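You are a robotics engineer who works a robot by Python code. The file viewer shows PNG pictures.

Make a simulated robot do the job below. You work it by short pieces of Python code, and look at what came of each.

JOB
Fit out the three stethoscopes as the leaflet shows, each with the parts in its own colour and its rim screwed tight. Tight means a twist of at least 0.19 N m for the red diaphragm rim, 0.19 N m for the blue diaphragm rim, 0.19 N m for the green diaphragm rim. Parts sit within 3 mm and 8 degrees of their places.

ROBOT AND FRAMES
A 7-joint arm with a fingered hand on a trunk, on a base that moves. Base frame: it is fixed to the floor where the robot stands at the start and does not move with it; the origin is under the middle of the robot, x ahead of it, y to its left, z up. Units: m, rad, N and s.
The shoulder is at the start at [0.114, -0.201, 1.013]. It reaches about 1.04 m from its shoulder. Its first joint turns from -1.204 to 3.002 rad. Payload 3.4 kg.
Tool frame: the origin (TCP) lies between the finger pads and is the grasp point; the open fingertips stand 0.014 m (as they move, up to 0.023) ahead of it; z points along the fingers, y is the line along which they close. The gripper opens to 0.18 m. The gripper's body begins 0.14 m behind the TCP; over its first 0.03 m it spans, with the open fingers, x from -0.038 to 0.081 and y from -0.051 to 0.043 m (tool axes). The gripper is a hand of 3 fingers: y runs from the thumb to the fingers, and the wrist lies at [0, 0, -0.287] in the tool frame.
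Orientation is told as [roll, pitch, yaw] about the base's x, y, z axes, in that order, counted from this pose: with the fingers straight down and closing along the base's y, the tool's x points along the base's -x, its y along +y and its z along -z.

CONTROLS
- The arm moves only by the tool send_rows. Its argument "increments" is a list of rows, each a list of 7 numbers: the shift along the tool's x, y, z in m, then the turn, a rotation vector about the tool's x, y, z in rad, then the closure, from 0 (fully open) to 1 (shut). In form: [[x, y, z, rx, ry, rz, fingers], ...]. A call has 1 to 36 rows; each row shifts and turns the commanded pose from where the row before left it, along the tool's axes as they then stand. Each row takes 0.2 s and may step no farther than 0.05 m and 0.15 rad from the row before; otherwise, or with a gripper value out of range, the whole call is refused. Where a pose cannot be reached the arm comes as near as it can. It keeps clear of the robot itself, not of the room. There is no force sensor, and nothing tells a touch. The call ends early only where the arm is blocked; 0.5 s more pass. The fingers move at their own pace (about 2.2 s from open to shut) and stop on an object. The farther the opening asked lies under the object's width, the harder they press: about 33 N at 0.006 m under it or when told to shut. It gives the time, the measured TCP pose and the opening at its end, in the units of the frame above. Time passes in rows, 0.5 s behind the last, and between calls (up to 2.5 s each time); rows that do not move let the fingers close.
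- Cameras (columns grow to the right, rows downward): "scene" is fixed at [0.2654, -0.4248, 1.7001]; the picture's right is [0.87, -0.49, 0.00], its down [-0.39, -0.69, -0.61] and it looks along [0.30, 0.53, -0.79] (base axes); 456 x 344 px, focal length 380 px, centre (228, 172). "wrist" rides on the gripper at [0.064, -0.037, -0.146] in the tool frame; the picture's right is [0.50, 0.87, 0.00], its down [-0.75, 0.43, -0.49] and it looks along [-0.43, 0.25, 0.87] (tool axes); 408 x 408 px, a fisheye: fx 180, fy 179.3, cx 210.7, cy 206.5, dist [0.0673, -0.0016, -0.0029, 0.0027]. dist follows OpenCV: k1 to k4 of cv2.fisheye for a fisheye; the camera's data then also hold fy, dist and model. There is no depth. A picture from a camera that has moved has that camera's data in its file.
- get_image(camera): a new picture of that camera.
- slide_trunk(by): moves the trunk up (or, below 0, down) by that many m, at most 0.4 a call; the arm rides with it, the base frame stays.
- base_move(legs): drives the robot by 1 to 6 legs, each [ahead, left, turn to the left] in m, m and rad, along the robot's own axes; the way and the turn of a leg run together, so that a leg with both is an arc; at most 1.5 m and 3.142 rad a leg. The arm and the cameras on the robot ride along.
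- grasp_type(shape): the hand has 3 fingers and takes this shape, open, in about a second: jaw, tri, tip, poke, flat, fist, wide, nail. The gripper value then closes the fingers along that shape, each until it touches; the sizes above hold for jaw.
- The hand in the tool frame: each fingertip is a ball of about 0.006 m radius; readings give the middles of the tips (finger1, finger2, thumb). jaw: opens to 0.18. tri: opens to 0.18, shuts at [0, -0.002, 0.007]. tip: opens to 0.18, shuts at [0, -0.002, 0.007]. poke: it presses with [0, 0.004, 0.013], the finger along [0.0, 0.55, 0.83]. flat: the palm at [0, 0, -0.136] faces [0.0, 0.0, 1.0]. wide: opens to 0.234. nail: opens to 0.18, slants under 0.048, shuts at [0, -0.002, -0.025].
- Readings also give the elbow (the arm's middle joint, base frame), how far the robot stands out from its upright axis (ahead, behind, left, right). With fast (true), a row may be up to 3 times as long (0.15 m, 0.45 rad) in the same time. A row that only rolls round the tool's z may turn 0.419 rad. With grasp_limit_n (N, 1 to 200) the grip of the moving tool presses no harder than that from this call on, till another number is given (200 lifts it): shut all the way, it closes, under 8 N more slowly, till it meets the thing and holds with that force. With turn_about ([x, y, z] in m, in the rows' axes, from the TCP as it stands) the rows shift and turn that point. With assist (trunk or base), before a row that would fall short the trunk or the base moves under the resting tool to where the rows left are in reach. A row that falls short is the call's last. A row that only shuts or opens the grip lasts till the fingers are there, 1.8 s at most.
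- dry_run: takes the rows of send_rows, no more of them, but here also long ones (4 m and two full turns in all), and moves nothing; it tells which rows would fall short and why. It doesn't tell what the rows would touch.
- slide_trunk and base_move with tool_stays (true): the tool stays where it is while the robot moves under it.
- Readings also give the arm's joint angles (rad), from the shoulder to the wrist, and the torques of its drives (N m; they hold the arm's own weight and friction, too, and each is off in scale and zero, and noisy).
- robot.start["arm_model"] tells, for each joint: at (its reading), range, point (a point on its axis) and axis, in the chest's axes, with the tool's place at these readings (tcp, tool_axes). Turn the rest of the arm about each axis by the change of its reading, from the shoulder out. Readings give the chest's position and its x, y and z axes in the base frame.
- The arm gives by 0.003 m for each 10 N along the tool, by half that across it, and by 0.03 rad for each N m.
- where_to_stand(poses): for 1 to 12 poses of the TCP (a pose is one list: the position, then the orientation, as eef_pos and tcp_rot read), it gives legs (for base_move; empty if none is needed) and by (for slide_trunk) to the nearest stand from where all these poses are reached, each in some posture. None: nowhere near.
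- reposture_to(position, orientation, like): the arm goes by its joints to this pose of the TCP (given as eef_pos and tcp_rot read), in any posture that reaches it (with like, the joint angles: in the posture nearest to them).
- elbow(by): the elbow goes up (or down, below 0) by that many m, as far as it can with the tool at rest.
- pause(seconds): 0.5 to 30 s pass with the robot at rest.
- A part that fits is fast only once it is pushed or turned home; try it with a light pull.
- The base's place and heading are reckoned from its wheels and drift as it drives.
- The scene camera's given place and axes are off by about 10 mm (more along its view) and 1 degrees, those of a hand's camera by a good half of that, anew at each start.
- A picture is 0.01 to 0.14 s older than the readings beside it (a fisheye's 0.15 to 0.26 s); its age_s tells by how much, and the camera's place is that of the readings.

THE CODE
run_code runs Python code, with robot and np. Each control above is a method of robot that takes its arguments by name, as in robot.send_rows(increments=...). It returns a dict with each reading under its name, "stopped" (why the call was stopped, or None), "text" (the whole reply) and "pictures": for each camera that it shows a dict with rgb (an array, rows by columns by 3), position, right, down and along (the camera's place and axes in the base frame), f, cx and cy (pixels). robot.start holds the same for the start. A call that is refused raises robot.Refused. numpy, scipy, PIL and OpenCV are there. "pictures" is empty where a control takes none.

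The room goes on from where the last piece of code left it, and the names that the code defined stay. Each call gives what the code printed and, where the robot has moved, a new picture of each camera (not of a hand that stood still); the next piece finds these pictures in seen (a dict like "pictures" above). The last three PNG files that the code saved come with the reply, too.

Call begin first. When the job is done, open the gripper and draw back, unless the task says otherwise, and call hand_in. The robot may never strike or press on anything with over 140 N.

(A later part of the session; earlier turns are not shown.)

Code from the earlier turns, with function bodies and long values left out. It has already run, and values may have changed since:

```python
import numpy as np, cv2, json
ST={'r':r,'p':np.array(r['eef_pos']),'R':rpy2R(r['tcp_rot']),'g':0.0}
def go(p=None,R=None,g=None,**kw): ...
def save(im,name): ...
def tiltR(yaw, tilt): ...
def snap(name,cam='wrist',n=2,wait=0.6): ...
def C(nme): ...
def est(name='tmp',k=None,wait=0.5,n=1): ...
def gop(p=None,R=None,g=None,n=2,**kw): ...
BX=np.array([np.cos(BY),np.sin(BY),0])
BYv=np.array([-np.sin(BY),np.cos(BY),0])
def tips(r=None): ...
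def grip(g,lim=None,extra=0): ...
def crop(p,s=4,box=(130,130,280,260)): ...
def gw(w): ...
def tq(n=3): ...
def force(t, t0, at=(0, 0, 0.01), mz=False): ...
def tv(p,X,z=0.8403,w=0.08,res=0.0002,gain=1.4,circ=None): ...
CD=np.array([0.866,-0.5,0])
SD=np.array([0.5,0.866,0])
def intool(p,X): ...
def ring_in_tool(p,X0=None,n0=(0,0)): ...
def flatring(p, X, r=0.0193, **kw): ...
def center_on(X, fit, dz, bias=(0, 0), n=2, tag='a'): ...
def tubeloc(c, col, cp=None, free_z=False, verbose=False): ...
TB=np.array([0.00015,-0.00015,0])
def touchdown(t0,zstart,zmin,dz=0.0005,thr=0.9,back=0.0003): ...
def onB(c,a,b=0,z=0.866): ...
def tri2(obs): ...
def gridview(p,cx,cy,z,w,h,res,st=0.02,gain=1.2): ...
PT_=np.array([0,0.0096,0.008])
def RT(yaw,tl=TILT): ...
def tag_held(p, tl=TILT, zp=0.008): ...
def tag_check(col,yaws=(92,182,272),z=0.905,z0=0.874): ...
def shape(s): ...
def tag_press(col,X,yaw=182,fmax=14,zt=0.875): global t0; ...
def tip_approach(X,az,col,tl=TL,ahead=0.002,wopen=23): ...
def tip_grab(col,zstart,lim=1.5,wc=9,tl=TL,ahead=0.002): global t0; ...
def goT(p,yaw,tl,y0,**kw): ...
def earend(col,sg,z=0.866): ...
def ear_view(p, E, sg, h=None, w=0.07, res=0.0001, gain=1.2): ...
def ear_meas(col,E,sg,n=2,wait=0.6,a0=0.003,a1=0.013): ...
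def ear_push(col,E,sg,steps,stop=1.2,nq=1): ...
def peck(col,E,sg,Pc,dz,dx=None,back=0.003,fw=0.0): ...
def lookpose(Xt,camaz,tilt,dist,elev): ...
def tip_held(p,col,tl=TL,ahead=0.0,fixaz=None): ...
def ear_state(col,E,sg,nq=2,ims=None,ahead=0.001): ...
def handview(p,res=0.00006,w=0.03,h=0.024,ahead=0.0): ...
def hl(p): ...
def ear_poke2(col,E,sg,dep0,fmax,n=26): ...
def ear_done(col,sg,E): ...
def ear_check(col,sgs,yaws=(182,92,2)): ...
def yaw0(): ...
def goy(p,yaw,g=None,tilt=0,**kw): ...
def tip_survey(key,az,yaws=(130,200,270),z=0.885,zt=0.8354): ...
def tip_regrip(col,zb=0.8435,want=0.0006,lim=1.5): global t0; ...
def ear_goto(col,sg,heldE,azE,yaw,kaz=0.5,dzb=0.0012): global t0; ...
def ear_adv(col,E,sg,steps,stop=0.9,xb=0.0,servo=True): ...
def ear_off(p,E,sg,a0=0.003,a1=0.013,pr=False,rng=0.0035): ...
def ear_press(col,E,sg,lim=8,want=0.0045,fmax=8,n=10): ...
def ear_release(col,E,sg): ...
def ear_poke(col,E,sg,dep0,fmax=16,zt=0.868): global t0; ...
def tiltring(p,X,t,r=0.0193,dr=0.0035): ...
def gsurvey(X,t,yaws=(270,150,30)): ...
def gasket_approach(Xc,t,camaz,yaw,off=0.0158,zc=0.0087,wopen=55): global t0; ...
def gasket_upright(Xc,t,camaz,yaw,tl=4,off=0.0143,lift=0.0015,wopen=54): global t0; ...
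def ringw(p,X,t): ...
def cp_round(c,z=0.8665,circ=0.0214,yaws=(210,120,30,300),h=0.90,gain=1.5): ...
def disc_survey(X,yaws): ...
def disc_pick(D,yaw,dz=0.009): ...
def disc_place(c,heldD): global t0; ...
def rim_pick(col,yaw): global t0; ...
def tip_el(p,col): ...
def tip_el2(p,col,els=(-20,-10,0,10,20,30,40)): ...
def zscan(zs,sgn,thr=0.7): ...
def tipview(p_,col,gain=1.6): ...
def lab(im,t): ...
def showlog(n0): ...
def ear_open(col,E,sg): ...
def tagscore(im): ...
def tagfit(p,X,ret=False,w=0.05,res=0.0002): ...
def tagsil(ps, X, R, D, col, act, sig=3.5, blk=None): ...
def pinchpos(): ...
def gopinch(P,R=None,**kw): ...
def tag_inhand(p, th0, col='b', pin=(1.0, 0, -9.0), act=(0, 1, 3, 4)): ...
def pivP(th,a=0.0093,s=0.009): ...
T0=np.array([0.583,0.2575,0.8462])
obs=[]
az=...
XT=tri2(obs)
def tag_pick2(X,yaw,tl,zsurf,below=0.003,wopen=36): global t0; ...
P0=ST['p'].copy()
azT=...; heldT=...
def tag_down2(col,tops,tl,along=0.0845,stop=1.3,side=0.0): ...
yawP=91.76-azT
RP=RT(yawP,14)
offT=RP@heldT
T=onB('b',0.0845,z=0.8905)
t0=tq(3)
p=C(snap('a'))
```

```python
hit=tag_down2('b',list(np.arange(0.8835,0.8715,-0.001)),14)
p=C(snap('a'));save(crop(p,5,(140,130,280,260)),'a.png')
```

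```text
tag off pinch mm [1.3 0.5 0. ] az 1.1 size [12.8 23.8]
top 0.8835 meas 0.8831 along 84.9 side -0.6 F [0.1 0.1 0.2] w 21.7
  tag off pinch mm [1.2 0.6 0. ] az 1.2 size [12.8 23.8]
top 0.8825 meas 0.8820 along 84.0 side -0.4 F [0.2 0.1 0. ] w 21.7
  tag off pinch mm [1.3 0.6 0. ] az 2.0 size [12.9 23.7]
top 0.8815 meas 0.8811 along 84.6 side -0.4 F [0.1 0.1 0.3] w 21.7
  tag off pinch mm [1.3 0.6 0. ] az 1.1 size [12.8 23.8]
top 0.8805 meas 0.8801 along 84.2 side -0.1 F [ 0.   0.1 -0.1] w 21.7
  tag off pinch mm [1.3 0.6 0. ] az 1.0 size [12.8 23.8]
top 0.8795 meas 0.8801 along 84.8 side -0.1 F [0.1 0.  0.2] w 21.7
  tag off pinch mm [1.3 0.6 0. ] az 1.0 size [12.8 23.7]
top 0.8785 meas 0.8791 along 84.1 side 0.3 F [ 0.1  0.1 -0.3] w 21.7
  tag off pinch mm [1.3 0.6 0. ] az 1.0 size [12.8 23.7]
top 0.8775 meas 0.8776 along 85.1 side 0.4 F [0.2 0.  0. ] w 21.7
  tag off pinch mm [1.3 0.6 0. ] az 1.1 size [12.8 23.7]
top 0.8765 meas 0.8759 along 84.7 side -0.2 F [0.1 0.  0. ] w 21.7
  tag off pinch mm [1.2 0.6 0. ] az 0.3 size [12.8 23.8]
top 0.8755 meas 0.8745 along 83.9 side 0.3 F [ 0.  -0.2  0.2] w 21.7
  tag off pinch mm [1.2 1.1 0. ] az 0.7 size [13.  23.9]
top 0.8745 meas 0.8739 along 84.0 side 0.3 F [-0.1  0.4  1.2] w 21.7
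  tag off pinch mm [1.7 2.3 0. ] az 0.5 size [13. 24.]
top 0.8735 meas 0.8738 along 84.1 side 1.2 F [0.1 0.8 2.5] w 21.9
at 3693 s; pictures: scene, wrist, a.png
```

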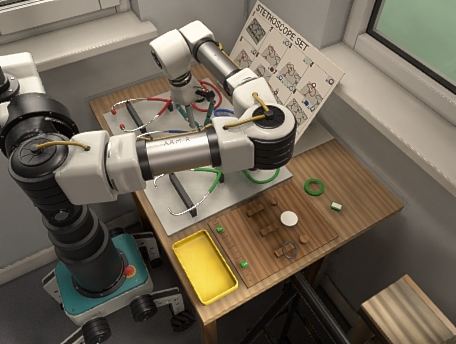

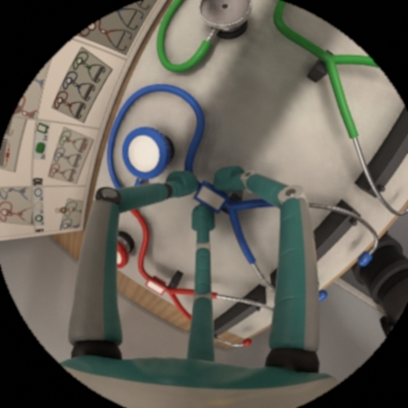

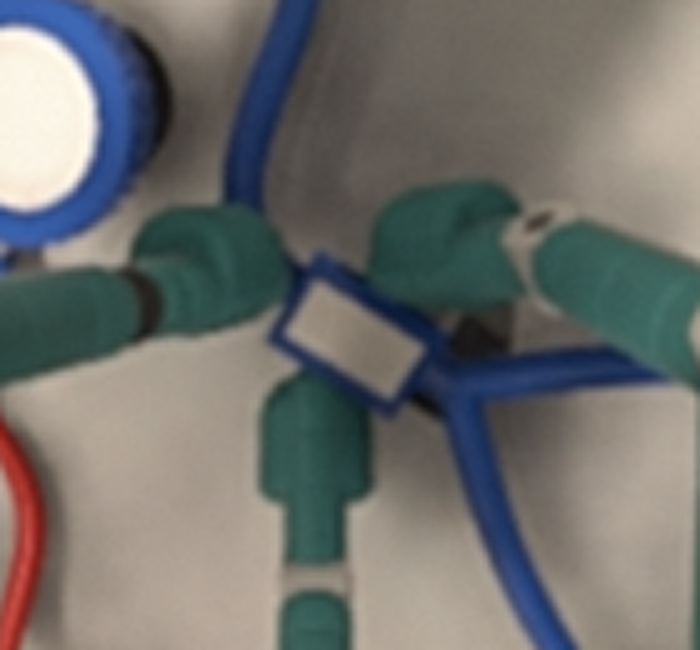

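```python
go(ST['p']+[0,0,0.0007],quiet=True);grip(gw(36),2)
go(ST['p']+[0,0,0.02],quiet=True,step=0.004);grip(gw(60),3)
Xt=tag_check('b',(40,130,220,300))
```

```text
40 az 1.2 [12.7 23.5] [ 0.8 -0.8  0. ]
  130 az 1.2 [12.7 23.6] [ 0.8 -0.7  0. ]
  220 az 1.6 [12.9 23.8] [ 0.8 -0.2  0. ]
  300 az 0.9 [12.7 23.7] [ 0.1 -0.2  0. ]
tag top [0.5795 0.3373 0.8752] along 83.8 side -0.1
at 3712 s; pictures: scene, wrist, a.png
```

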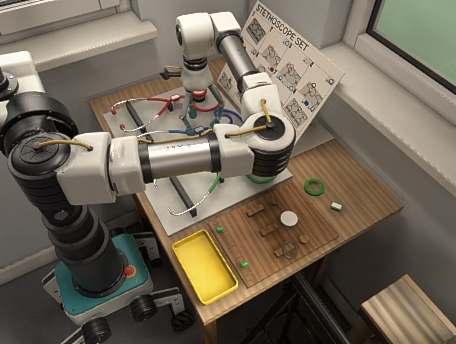

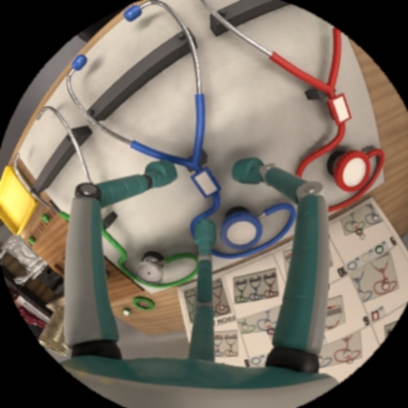

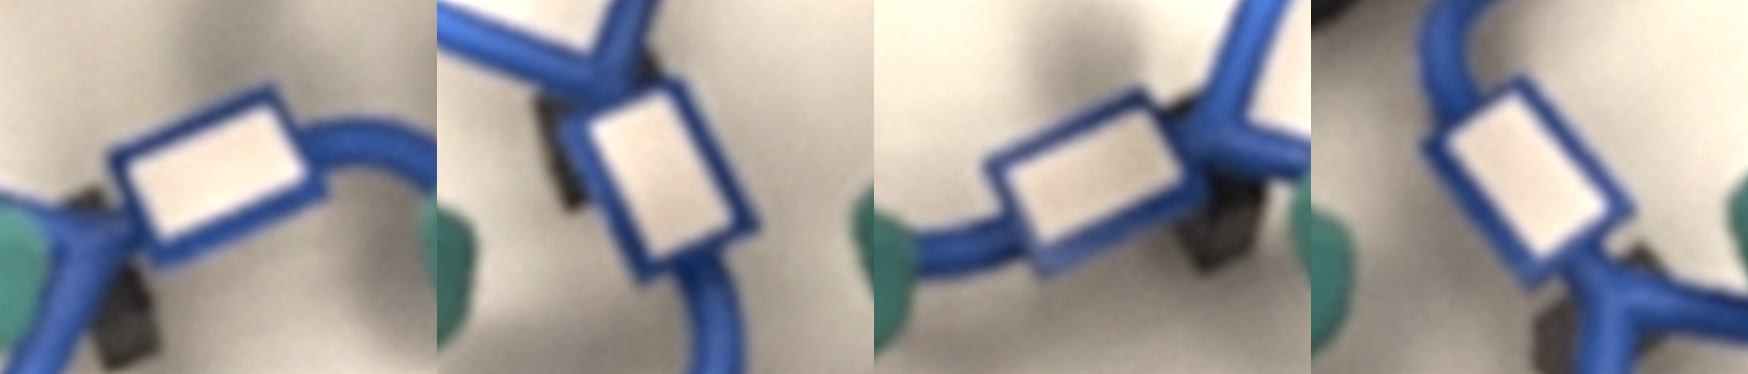

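```python
p=tag_press('b',Xt)
go([*ST['p'][:2],0.915],quiet=True,step=0.004,tol=0.015);shape('jaw');grip(gw(60),3)
Xt=tag_check('b',(220,130,40))
```

```text
gop [0.5795 0.3373 0.8935] [array([-0. ,  0.9,  0.1]), array([-0. ,  0.3, -0. ])] [ 0.13 -0.11  0.25] q [ 1.66  0.39 -1.51  1.82 -1.57  1.63 -0.17]
off [  0.8  -0.1 -18.5] [0.0007, 0.0007, 0.0086]
cmd 0.8915 meas 0.8917 F [0.8 0.4 1.7] [ 0.3 -0.3  7.3]
cmd 0.8908 meas 0.8914 F [ 0.6 -0.   1.2] [ 0.3 -0.3  7.3]
cmd 0.8901 meas 0.8914 F [ 0.3 -0.1  1. ] [ 0.3 -0.3  7.3]
cmd 0.8894 meas 0.8917 F [-0.8 -0.2  2.9] [0.2 1.8 7.9]
cmd 0.8887 meas 0.8904 F [-0.1 -0.2  3.5] [-0.5 -0.2  6.9]
cmd 0.8880 meas 0.8911 F [0.2 0.  6. ] [-0.2  0.   6.7]
cmd 0.8873 meas 0.8907 F [ 0.7 -0.9  6.3] [-0.2  0.   6.7]
cmd 0.8866 meas 0.8918 F [0.5 0.3 9.1] [-0.2  1.8  7.4]
cmd 0.8859 meas 0.8919 F [ 0.1 -0.7 10.1] [-0.1  0.4  6.6]
cmd 0.8852 meas 0.8919 F [-1.  -0.9 10.9] [-1.   0.8  7.4]
cmd 0.8845 meas 0.8917 F [ 0.  -1.1 13.2] [-1.   0.8  7.4]
cmd 0.8838 meas 0.8918 F [-0.2 -1.9 13.1] [-0.2  0.   7.7]
t 3736.0 stop None p [0.5794 0.3381 0.8923] err mm [-0.7  0.9  9.2] rot err deg [-0.    0.06 -0.13] w 0.0 q [1.649, 0.386, -1.513, 1.817, -1.576, 1.627, -0.176]
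 [16.17, 1.13, 4.49, -0.13, -0.18, -0.62, -0.01]
elbow: [0.5604, -0.0157, 1.1597]
joints allow a turn about the tool's z of: [3.142, -2.793]
trunk travel left (down, up): [-0.274, 0.269]
robot x, y, heading: [0.1425, 0.3007, 0.001]
stands out: [0.545, 0.273, 0.25, 0.382]
chest position: [0.1762, 0.299, 1.1666]
chest axes: [[0.995, -0.0018, -0.0995], [0.0022, 1.0, 0.0032], [0.0995, -0.0034, 0.995]]
Traceback (most recent call last):
  File "code294", line 1, in <module>
    p=tag_press('b',Xt)
  File "code138", line 10, in tag_press
    go([*ST['p'][:2],z],quiet=True,step=0.002);F=force(tq(1),t0);p=C(snap('a',wait=0,n=1))
    ~~^^^^^^^^^^^^^^^^^^^^^^^^^^^^^^^^^^^^^^^^
  File "code6", line 34, in go
    return path([(ST['p'] if p is None else p,ST['R'] if R is None else R,ST['g'] if g is None else g)],**kw)
  File "code51", line 26, in path
    raise Off('move fell short, was blocked or is off')
Off: move fell short, was blocked or is off
at 3736 s; pictures: scene, wrist
```

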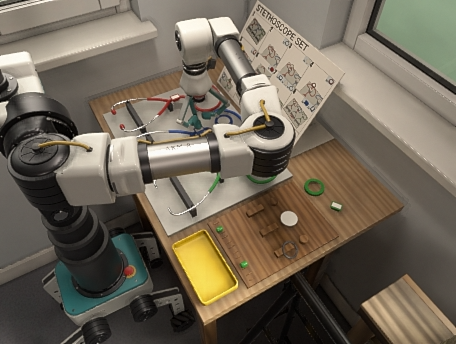

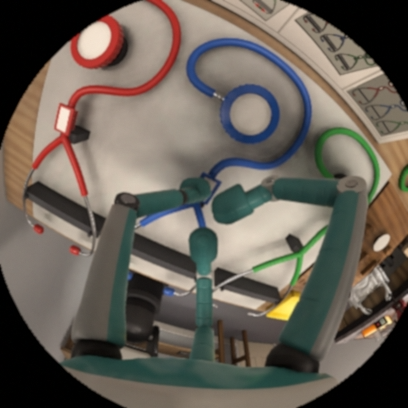

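```python
print(np.round(force(tq(1),t0),1))
go([*ST['p'][:2],0.915],quiet=True,step=0.004,tol=0.015);shape('jaw');grip(gw(60),3)
Xt=tag_check('b',(220,130,40,300))
```

```text
[ 0.  -1.  15.7]
  220 az 1.4 [12.9 23.7] [ 0.2 -0.2  0. ]
  130 az 1.2 [12.7 23.6] [ 0.8 -0.2  0. ]
  40 az 1.7 [12.6 23.6] [ 0.6 -0.6  0. ]
  300 az 1.3 [12.7 23.7] [-0.6 -0.7  0. ]
tag top [0.5794 0.3372 0.8753] along 83.9 side -0.2
at 3763 s; pictures: scene, wrist, a.png
```

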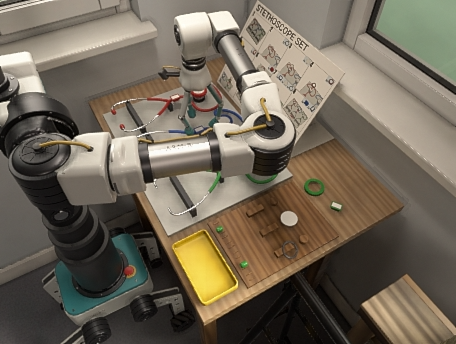

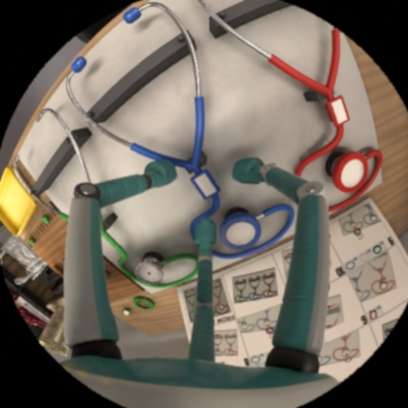

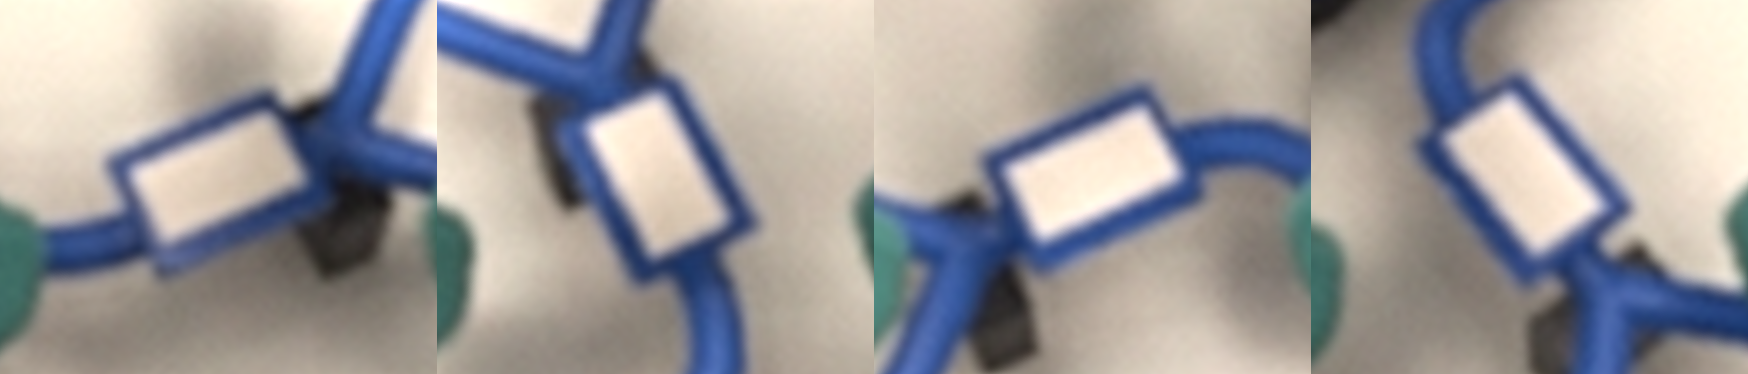

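```python
def tag_pull(col,X,tl=16):
    global t0
    goy([X[0],X[1],0.905],91.76,quiet=True);R=RT(91.76,tl);off=-R@PT_+[0,0,-0.002];grip(gw(36),3)
    go(X+off+[0,0,0.02],R,quiet=True,step=0.02)
    p=center_on(X+off,lambda p:tagfit(p,X)[0]+off,0.0);t0=tq(3)
    grip(gw(19),3);print(tips(),np.round(force(tq(2),t0,at=PT_),1))
    for i in range(4):
        go(ST['p']+[0,0,0.0008],quiet=True,step=0.002);F=force(tq(2),t0,at=PT_);p=C(snap('a',wait=0));print(np.round(F,1),p['P'][2].round(4),tips());tag_held(p,tl)
        if F[2]<-1.5: break
    go(ST['p']-[0,0,0.0008*(i+1)],quiet=True,step=0.002);grip(gw(36),3);go(ST['p']+[0,0,0.025],quiet=True,step=0.004);grip(gw(60),3)
tag_pull('b',Xt)
Xt=tag_check('b',(130,220,40,300))
```

```text
gop [0.5864 0.3374 0.8956] [array([-1.7, -0.6,  1.2]), array([-0.9,  0.2,  0. ])] [ 0.14 -0.33  0.04] q [ 1.73  0.38 -1.56  2.03 -1.79  1.59  1.61]
  rel TCP mm [  0.6   0.1 -12.1] z err 0.1
  rel TCP mm [-1.8  0.1 -3.2] z err -0.8
  rel TCP mm [0.1 0.3 0.3] z err -0.3
w 0.0227 r [18.4 17.2 15.2] z [7.4 6.6 6.3] [-1.4 -1.3 -0.5]
[-1.1 -0.3 -1.8] 0.8836 w 0.0232 r [17.9 17.2 15.2] z [6.7 6.6 6.3]
  tag off pinch mm [0.1 0.5 0. ] az -0.7 size [12.9 23.6]
  130 az 1.4 [12.6 23.5] [-0.  -0.8  0. ]
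  220 az 1.3 [12.9 23.8] [-0.2 -1.3  0. ]
  40 az 1.5 [12.6 23.5] [ 0.3 -0.8  0. ]
  300 az 0.9 [12.7 23.7] [ 0.2 -0.3  0. ]
tag top [0.5793 0.3373 0.8752] along 84.0 side -0.1
at 3812 s; pictures: scene, wrist, a.png
```

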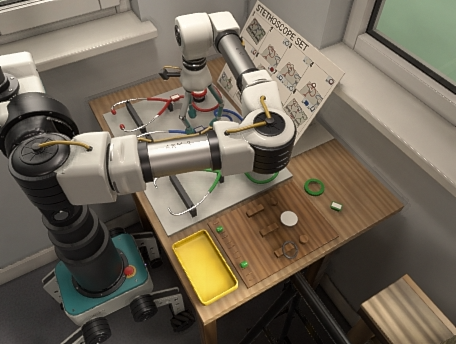

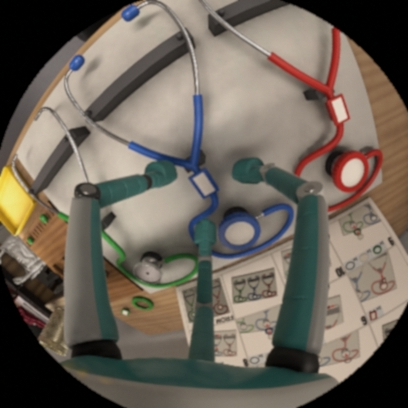

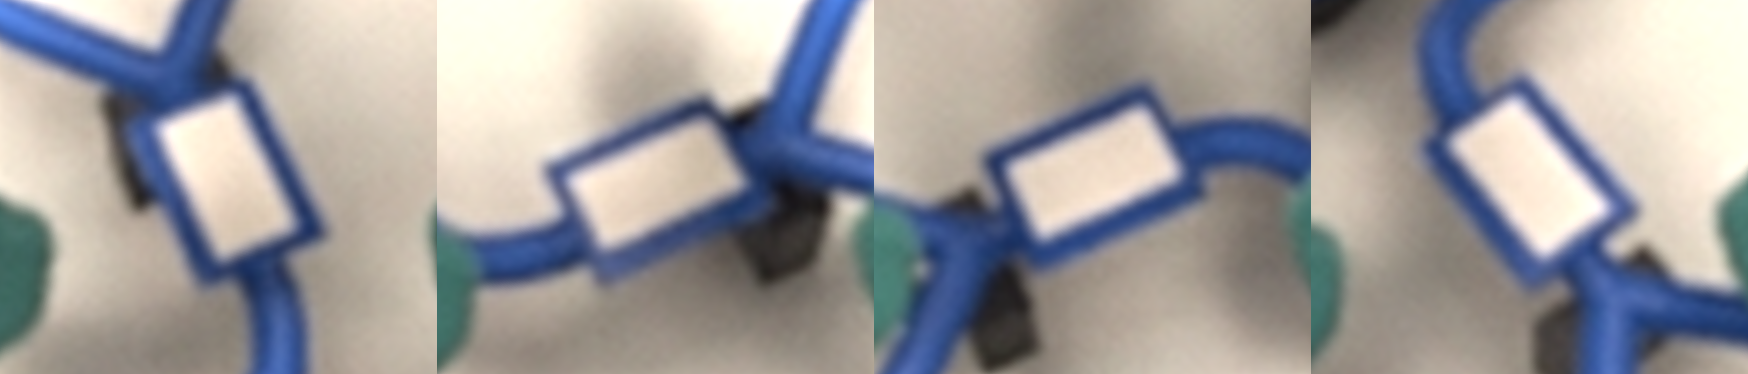

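```python
go([*ST['p'][:2],0.92],quiet=True);goy([0.61,-0.09,0.90],270,quiet=True);est(k=0.9)
X=np.array([0.6101,-0.1044,0.8364]);la=300;t=np.radians(24)*np.array([-np.sin(np.radians(la)),np.cos(np.radians(la))])
X,t,la=gsurvey(X,t,(270,180,90,0))
save(np.hstack([gridview(C('sv%d'%y_),0.615,-0.098,0.838,0.1,0.12,0.00022,st=0.02,gain=1.2) for y_ in (270,180,90,0)]),'b.png')
```

```text
[ 0.6107 -0.104   0.8358] [20.1378 11.9118] tilt 23.4 -0.36 low az 300 300.6049217743505 0.8281275706662914 0.8434548036606011
at 3833 s; pictures: scene, wrist, a.png, b.png
```

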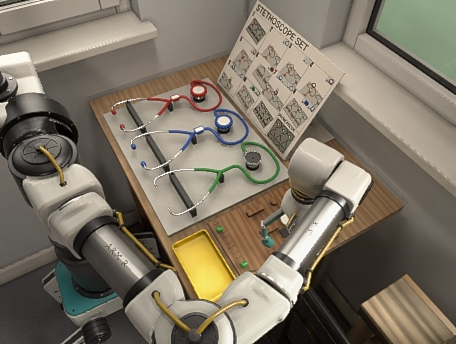

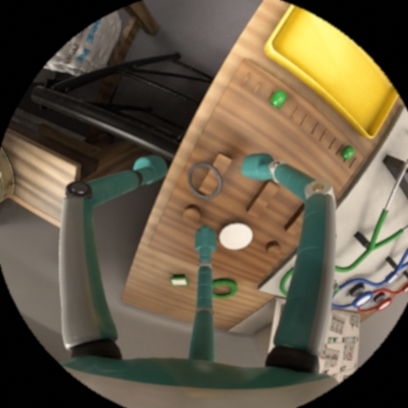

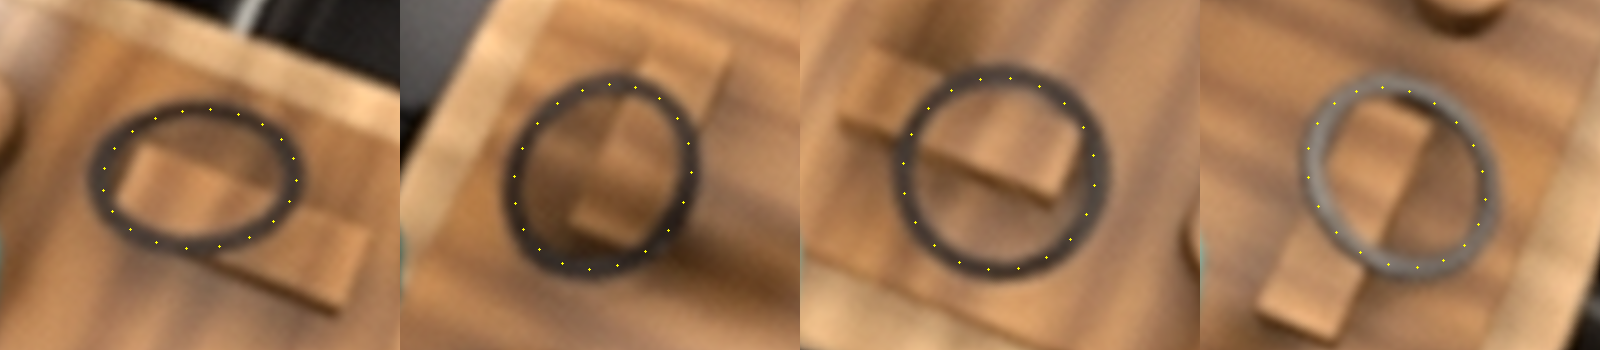

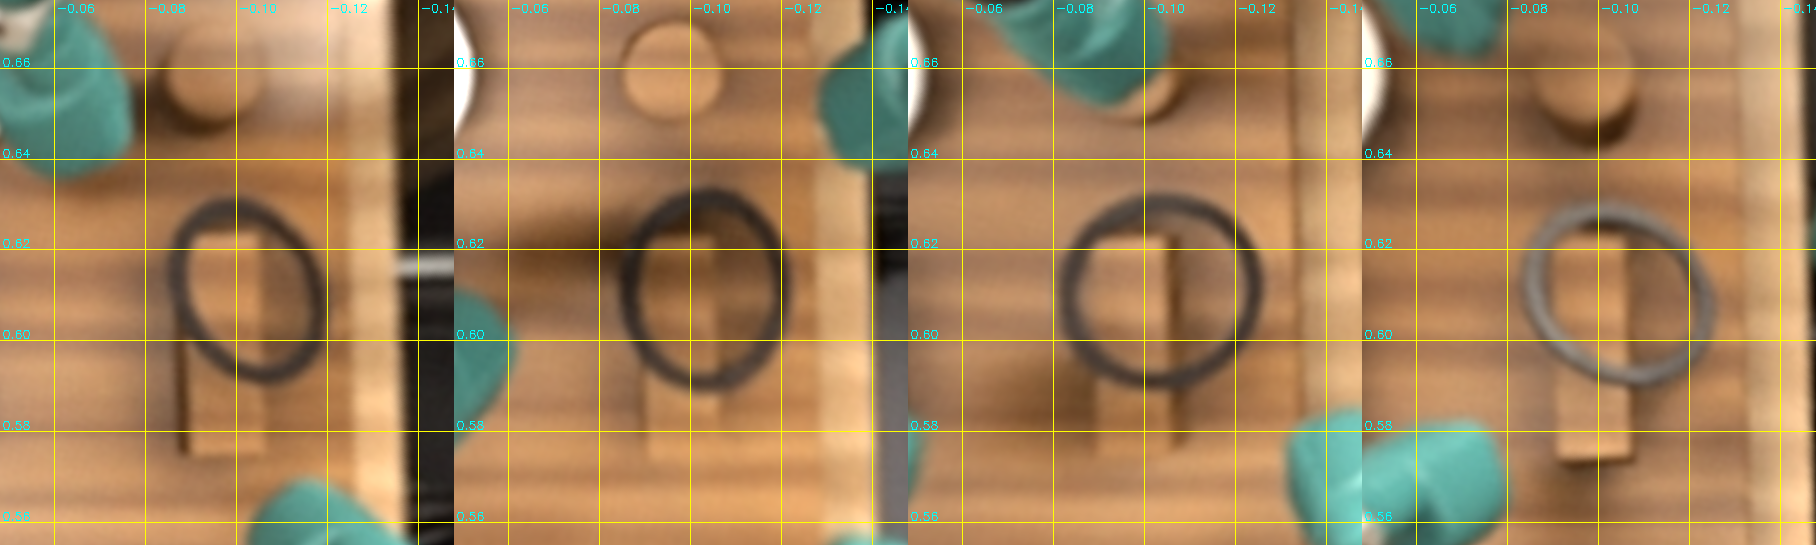

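```python
goy([X[0],X[1],0.88],90,quiet=True)
p=gasket_upright(X,t,la,la+150-360,lift=0.0008)
save(crop(p,5,(140,110,280,250)),'a.png')
```

```text
gop [ 0.6037 -0.0922  0.8585] [array([-2.1, -1.6,  1. ]), array([ 1.4,  0.1, -0.3])] [-0.15 -0.03  0.13] q [ 1.59  1.38 -1.52  1.78 -1.53  1.56  0.38]
0.014 [ -0.4  -0.5 -14.3] F [ 0.   0.  -0.2]
0.007 [ 0.5 -0.2 -9.5] F [ 0.   0.  -0.2]
0.003 [ 0.  -0.5 -4.7] F [ 0.   0.  -0.2]
0.001 [-0.7 -0.3 -2.8] F [0. 0. 0.]
  touch at cmd z 0.8416 F [-0.  -0.   1.8]
ring in tool [14.7 -0.5  7.6] w 0.0549 r [33.6 33.5 32.8] z [6.4 7.4 7.2] [ 0.6026 -0.0921  0.8443]
ring in tool [14.7 -0.4  7.7] w 0.0549 r [33.6 33.5 32.8] z [6.4 7.4 7.2] [ 0.6026 -0.0921  0.8444]
at 3861 s; pictures: scene, wrist, a.png
```

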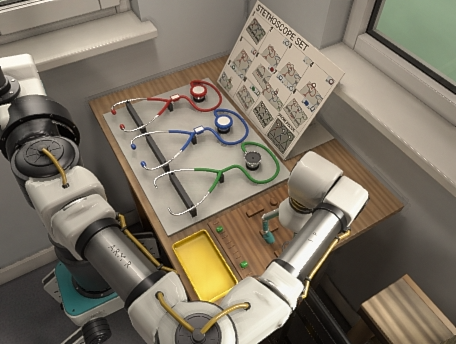

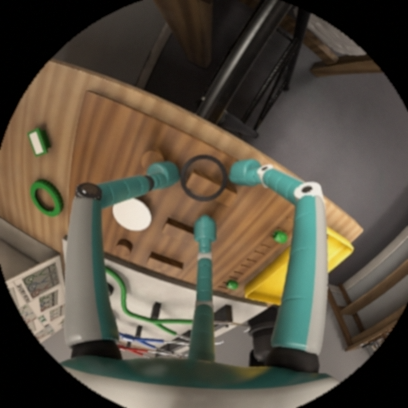

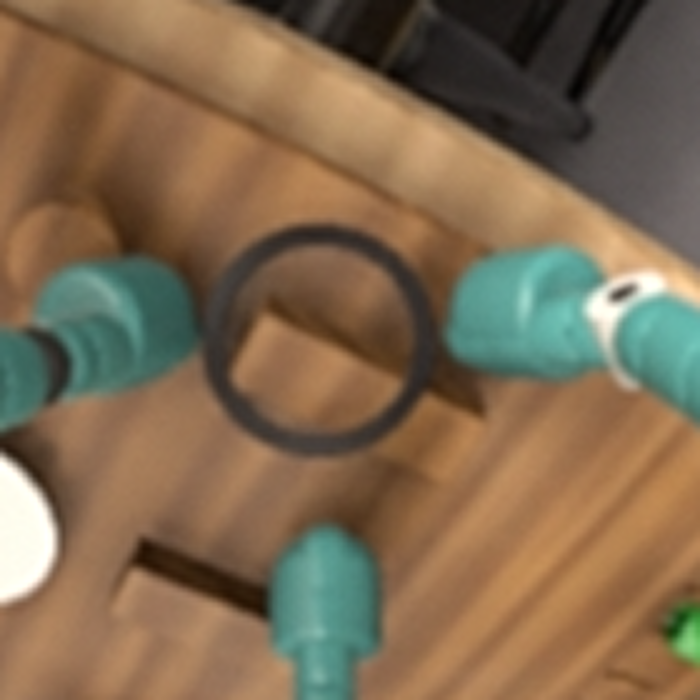

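```python
grip(gw(45),1.5);print(tips(),np.round(force(tq(1),t0),1));p=C(snap('a'));Xg,tg=ringw(p,X,t);ims=[crop(p,4,(140,120,280,250))]
for i in range(3):
    go(ST['p']+[0,0,0.003],quiet=True,step=0.0015);print(tips(),np.round(force(tq(1),t0),1));p=C(snap('a',wait=0));Xg,tg=ringw(p,Xg+[0,0,0.003],tg);ims.append(crop(p,4,(140,120,280,250)))
    if intool(p,Xg)[2]>11.5: break
save(np.hstack(ims),'a.png')
```

```text
w 0.0445 r [27.6 25.5 27.6] z [7.1 7.7 5.8] [-0.   0.1 -0.3]
  ring [ 0.6095 -0.1019  0.8373] [34.1 47.4] -0.02 in tool [11.3 -1.   5.5]
w 0.0439 r [28.  26.2 27.6] z [7.2 6.4 5.8] [ 0.   0.1 -0.4]
  ring [ 0.6105 -0.1016  0.8402] [33.3 47.7] -0.03 in tool [12.2 -0.9  5.8]
w 0.0439 r [28.  26.2 27.6] z [7.2 6.4 5.8] [-0.  -0.   0.1]
  ring [ 0.6085 -0.1015  0.8546] [51.9  3.8] -0.08 in tool [10.9  0.6 -5.3]
w 0.0439 r [28.  26.2 27.6] z [7.2 6.4 5.8] [-0.1 -0.   0. ]
  ring [ 0.6086 -0.1012  0.8576] [47.7  1.2] -0.07 in tool [11.3  0.3 -5.6]
at 3867 s; pictures: scene, wrist
```

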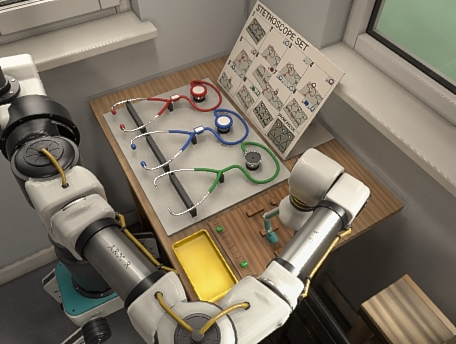

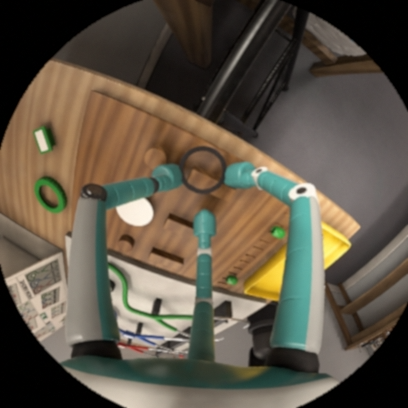

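```python
p=C('a')
for o_ in (0.017,0.021):
    Xg,tg=ringw(p,p['P']+p['R']@(CD*o_+[0,0,0.008]),t)
Xc=tiltring(p,p['P']+p['R']@(CD*0.02+[0,0,0.0085]),t);print(intool(p,Xc))
save(np.hstack(ims),'b.png')
```

```text
ring [ 0.6161 -0.1108  0.8485] [12.5 16.8] -0.53 in tool [24.  -1.4  2.7]
  ring [ 0.6161 -0.1108  0.8484] [13.2 16.9] -0.53 in tool [24.  -1.4  2.8]
[22.4 -1.3  8.3]
at 3867 s; pictures: none, as the robot has not moved
```

```python
hG=CD*0.0222+SD*(-0.0012)+np.array([0,0,0.008])
go(ST['p']+[-0.001,0.002,0.008],quiet=True,step=0.002)
R=tiltR(150,2);Gt=np.array([0.5995,-0.098,0.8515])
go(Gt-R@hG,R,quiet=True,step=0.004,astep=0.07)
p=C(snap('a',wait=0.5));print(tips())
tG=np.radians(22)*np.array([0,1.]);Xc=tiltring(p,p['P']+p['R']@hG,tG);print(Xc,intool(p,Xc));Xg,tg=ringw(p,Xc,tG)
save(crop(p,4,(130,110,290,260)),'a.png');save(gridview(p,0.60,-0.098,0.8385,0.1,0.1,0.0002,st=0.01,gain=1.2),'b.png')
```

```text
w 0.0445 r [28.  27.7 27.6] z [7.2 6.6 5.8]
[ 0.5969 -0.0962  0.8533] [20.6 -1.   8.1]
  ring [ 0.5963 -0.0957  0.85  ] [-3.2 35.8] -0.25 in tool [20.2 -1.6 11.4]
at 3873 s; pictures: scene, wrist, a.png, b.png
```

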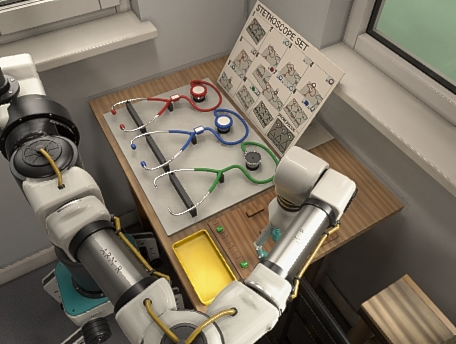

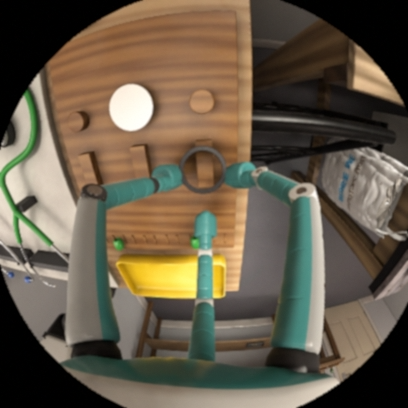

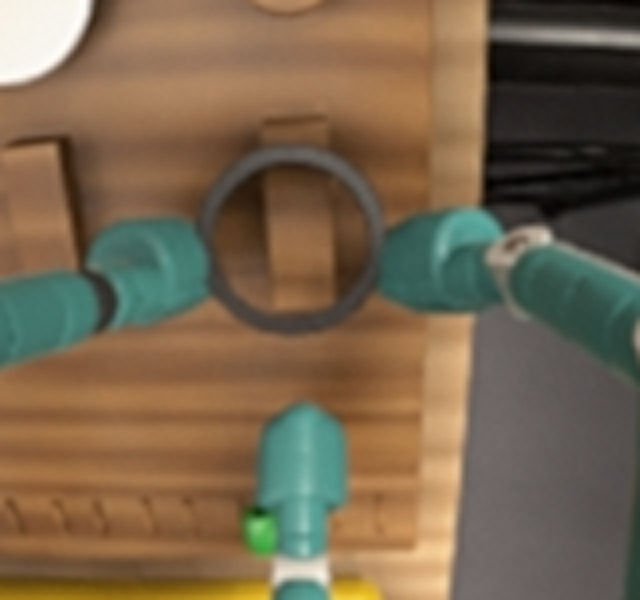

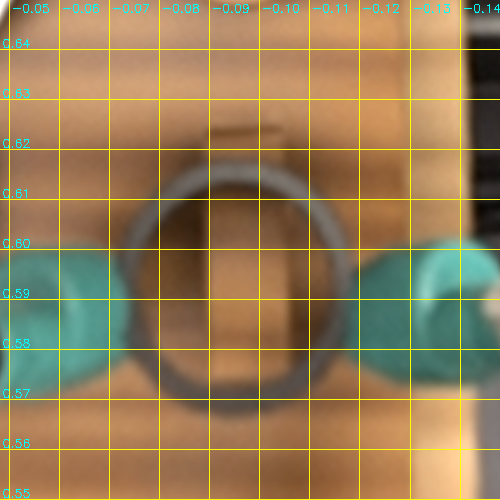

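```python
print(ST['p'],p['P']);dzz=p['P'][2]-ST['p'][2]
go(ST['p']+[0.0005,-0.0016,0],quiet=True);t0=tq(1);ims=[]
for z in (0.857,0.8545,0.8525,0.8505,0.849):
    go([*ST['p'][:2],z-dzz*0.7],quiet=True,step=0.0015);F=force(tq(1),t0);p=C(snap('a',wait=0));Xf=flatring(p,np.array([0.598,-0.0975,0.8403]))
    print(z,p['P'][2].round(4),np.round(F,1),tips(),Xf);ims.append(tv(p,[0.598,-0.0975],w=0.08,res=0.00022))
    if F[2]>1.2: break
save(np.hstack(ims),'a.png')
```

```text
[ 0.5776 -0.0992  0.8603] [ 0.5765 -0.0972  0.862 ]
0.857 0.8577 [ 0.1 -0.   0.2] w 0.0445 r [28.  27.7 27.6] z [7.2 6.6 5.8] [ 0.5931 -0.0967  0.8403]
0.8545 0.8561 [0.2 0.  0.4] w 0.0445 r [28.  27.7 27.6] z [7.2 6.6 5.8] [ 0.5933 -0.0978  0.8403]
0.8525 0.8531 [0.  0.1 0.2] w 0.0437 r [28.  26.2 27.6] z [7.2 7.3 5.8] [ 0.5951 -0.0973  0.8403]
0.8505 0.8515 [ 0.1 -0.   0.6] w 0.0439 r [28.  26.2 27.6] z [7.2 7.3 5.8] [ 0.5993 -0.0975  0.8403]
0.849 0.8492 [ 0.  -0.1  0.6] w 0.0439 r [28.  26.2 27.6] z [7.2 7.3 5.8] [ 0.5989 -0.0974  0.8403]
at 3880 s; pictures: scene, wrist, a.png
```

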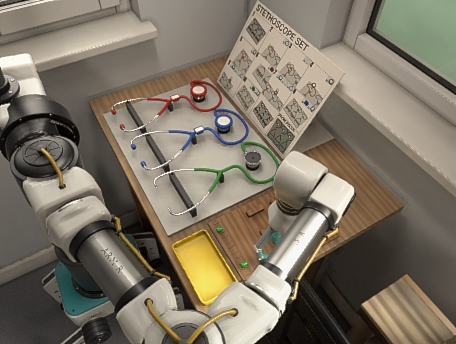

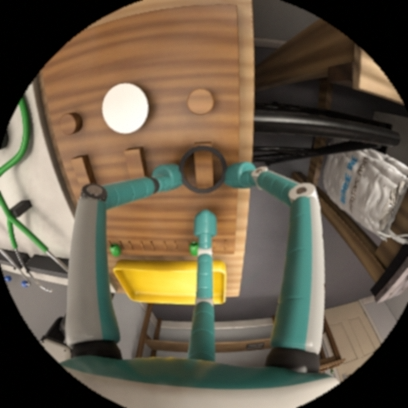

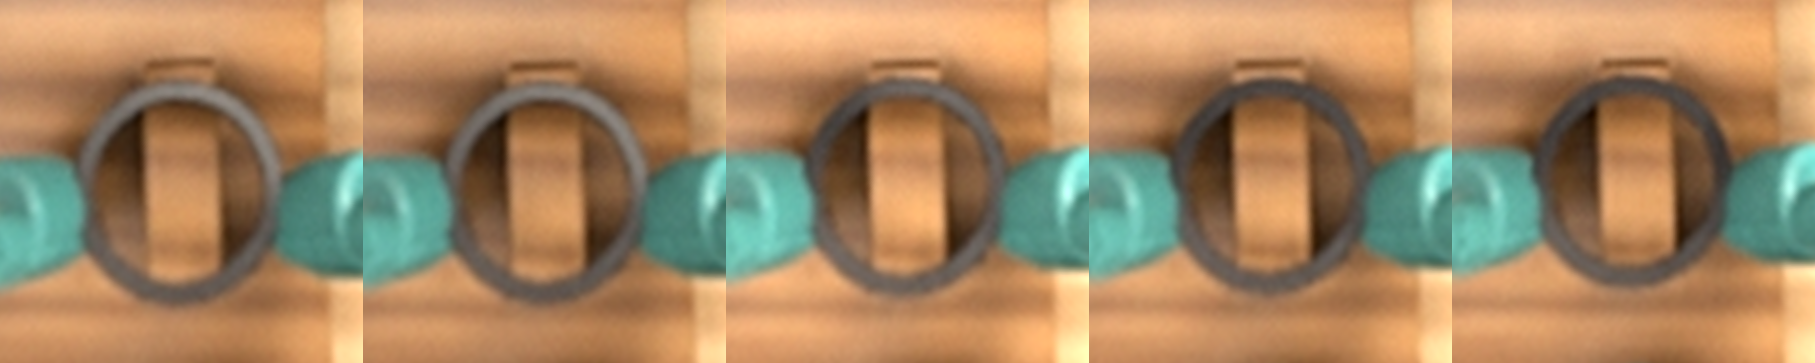

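```python
go(ST['p']+[0,0,-0.0006],quiet=True);grip(gw(54),1.5);p=C(snap('a'));Xg=flatring(p,np.array([0.599,-0.0975,0.8403]));print(Xg)
ims=[tv(p,[0.598,-0.0975],w=0.08,res=0.00022)]
X,t,la=gsurvey(Xg,np.zeros(2),(210,120,30))
save(np.hstack(ims+[tv(C('sv%d'%y_),[0.598,-0.0975],w=0.08,res=0.00022,gain=1.1) for y_ in (210,120,30)]),'b.png')
```

```text
[ 0.5997 -0.0984  0.8403]
[ 0.6017 -0.0977  0.8409] [0.2506 0.7374] tilt 0.8 -0.38 low az 342 341.2309857324112 0.8405883659012263 0.8411129914757041
at 3895 s; pictures: scene, wrist, a.png, b.png
```

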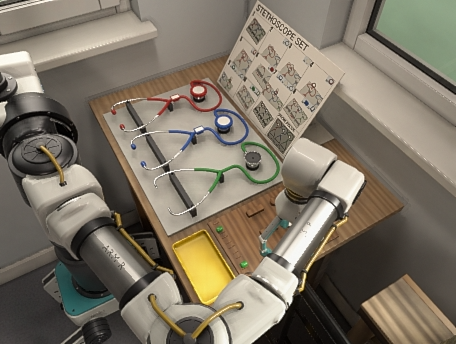

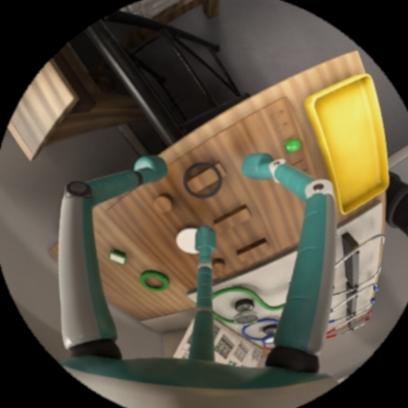

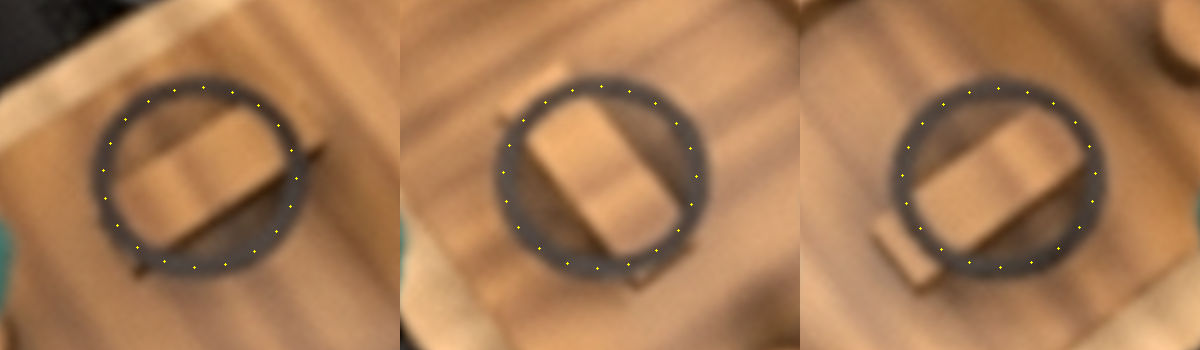

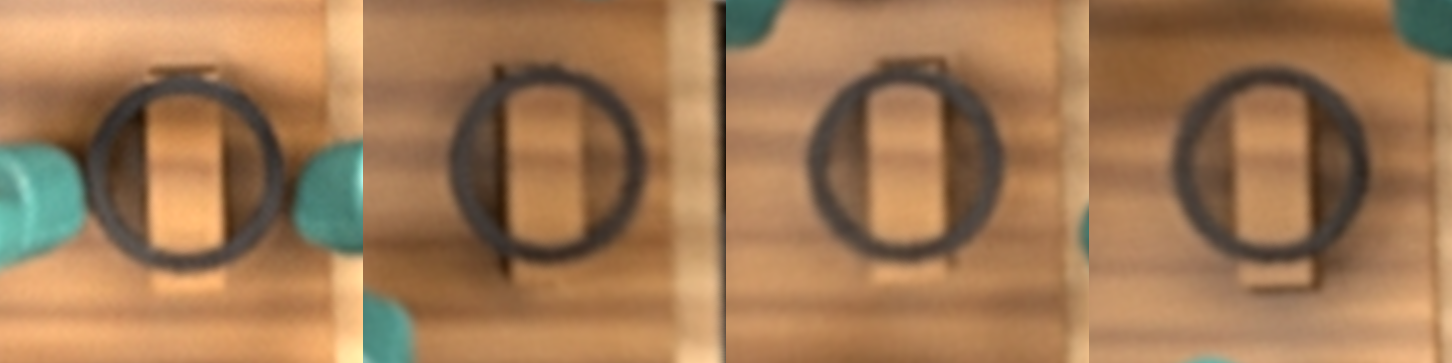

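```python
Xg=np.array([0.6017,-0.0977,0.8403])
grip(gw(49),1);goy(Xg+[0,0,0.035],120,quiet=True)
p=center_on(Xg,lambda p:flatring(p,Xg),0.0088)
p=C(snap('a'));print('ring in tool',intool(p,flatring(p,Xg)),p['P']);ims=[crop(p,4,(140,130,280,260))];save(ims[0],'a.png')
```

```text
gop [ 0.6017 -0.0977  0.8611] [array([-1.2,  1.7,  1. ]), array([0.6, 0.5, 0.5])] [-0.05 -0.12 -0.1 ] q [ 1.57  1.4  -1.49  1.83 -1.6   1.56 -0.09]
  rel TCP mm [ -0.2   0.3 -20.5] z err -0.3
  rel TCP mm [  0.4   0.8 -12.7] z err -0.1
  rel TCP mm [ 0.3 -0.5 -8.7] z err -0.1
ring in tool [ 0.1 -0.3  9.1] [ 0.5996 -0.0978  0.8494]
at 3908 s; pictures: scene, wrist, a.png
```

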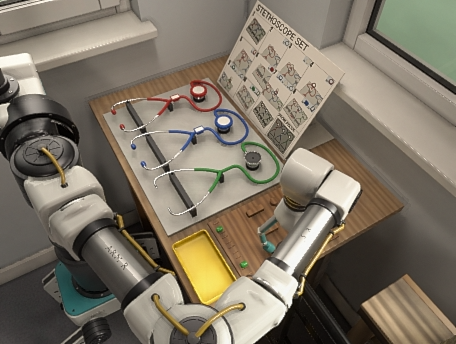

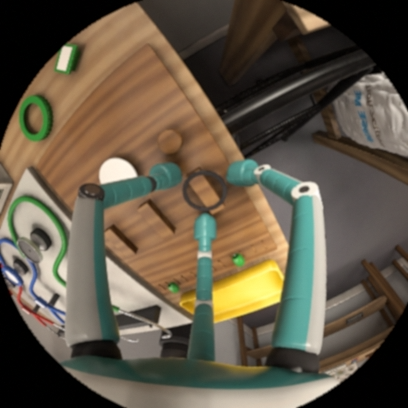

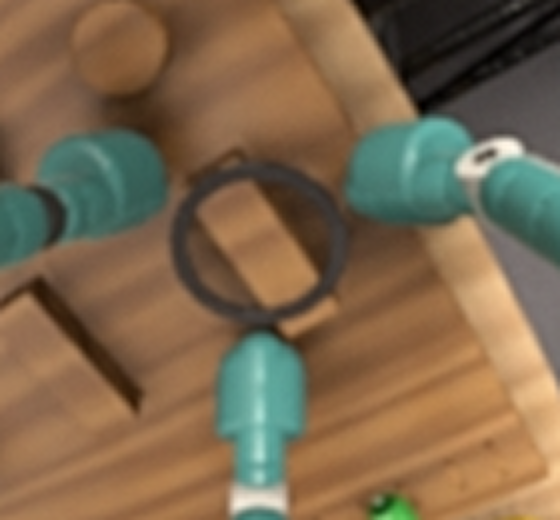

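```python
t0=tq(2);go(ST['p']+[0,0,-0.0005],quiet=True);print(np.round(force(tq(1),t0),1))
grip(gw(40.5),1);print(tips(),np.round(force(tq(1),t0),1));p=C(snap('a'));ring_in_tool(p,np.array([0,0,0.0085]));ims=[crop(p,4,(140,130,280,260))]
for i in range(2):
    go(ST['p']+[0,0,0.0025],quiet=True,step=0.001);print(tips());p=C(snap('a'));Xh,th=ring_in_tool(p,np.array([0,0,0.0085]));ims.append(crop(p,4,(140,130,280,260)))
save(np.hstack(ims),'a.png')
```

```text
[ 0.  -0.1  0.2]
w 0.0428 r [26.8 27.9 27.8] z [8.  7.9 6.4] [-0.  -0.  -0.2]
  in tool: cam-dir -0.2 side -1.3 z 8.3 tilt [-3.4 -2. ] -0.36
w 0.0422 r [26.8 27.9 27.8] z [8.  7.9 6.4]
  in tool: cam-dir -0.5 side -1.3 z 8.8 tilt [-1.6 -0.6] -0.37
w 0.0422 r [26.8 27.9 27.8] z [8.  7.9 6.4]
  in tool: cam-dir -0.3 side -1.3 z 8.6 tilt [-1.9 -0.5] -0.36
at 3915 s; pictures: scene, wrist, a.png
```

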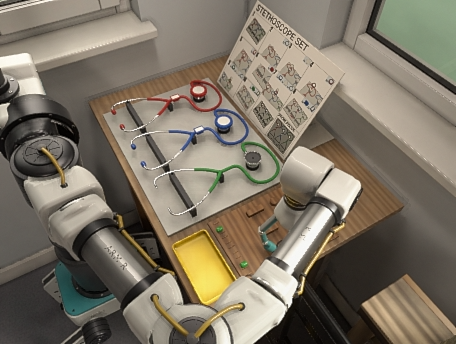

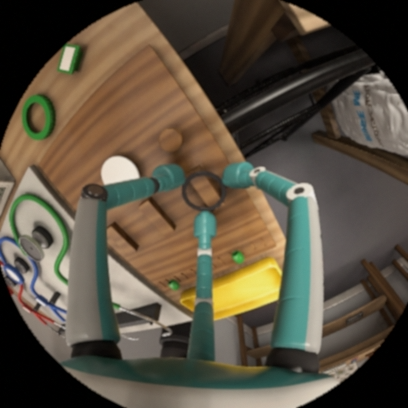

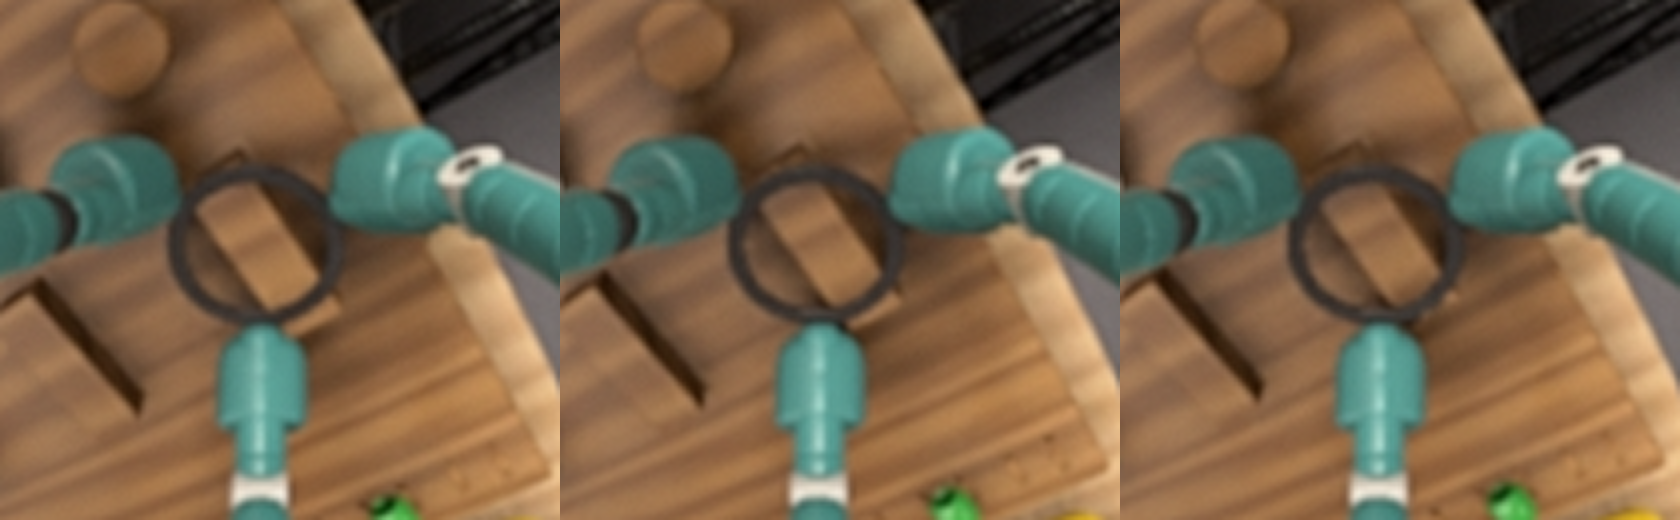

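```python
P0=ST['p'].copy()
for k in range(2):
    for j in range(2):
        go(P0+[0.003,0,0.008],quiet=True,step=0.008);go(P0+[-0.003,0,0.0],quiet=True,step=0.008)
    p=C(snap('a'));Xh,th=ring_in_tool(p,np.array([0,0,0.0085]));print(tips())
```

```text
in tool: cam-dir -0.3 side -1.3 z 8.4 tilt [-2.4 -0.5] -0.37
w 0.0422 r [26.8 27.9 27.8] z [8.  7.9 6.4]
  in tool: cam-dir -0.4 side -1.4 z 8.6 tilt [-3.  -0.6] -0.37
w 0.0422 r [26.8 27.9 27.8] z [8.  7.9 6.4]
at 3923 s; pictures: scene, wrist
```

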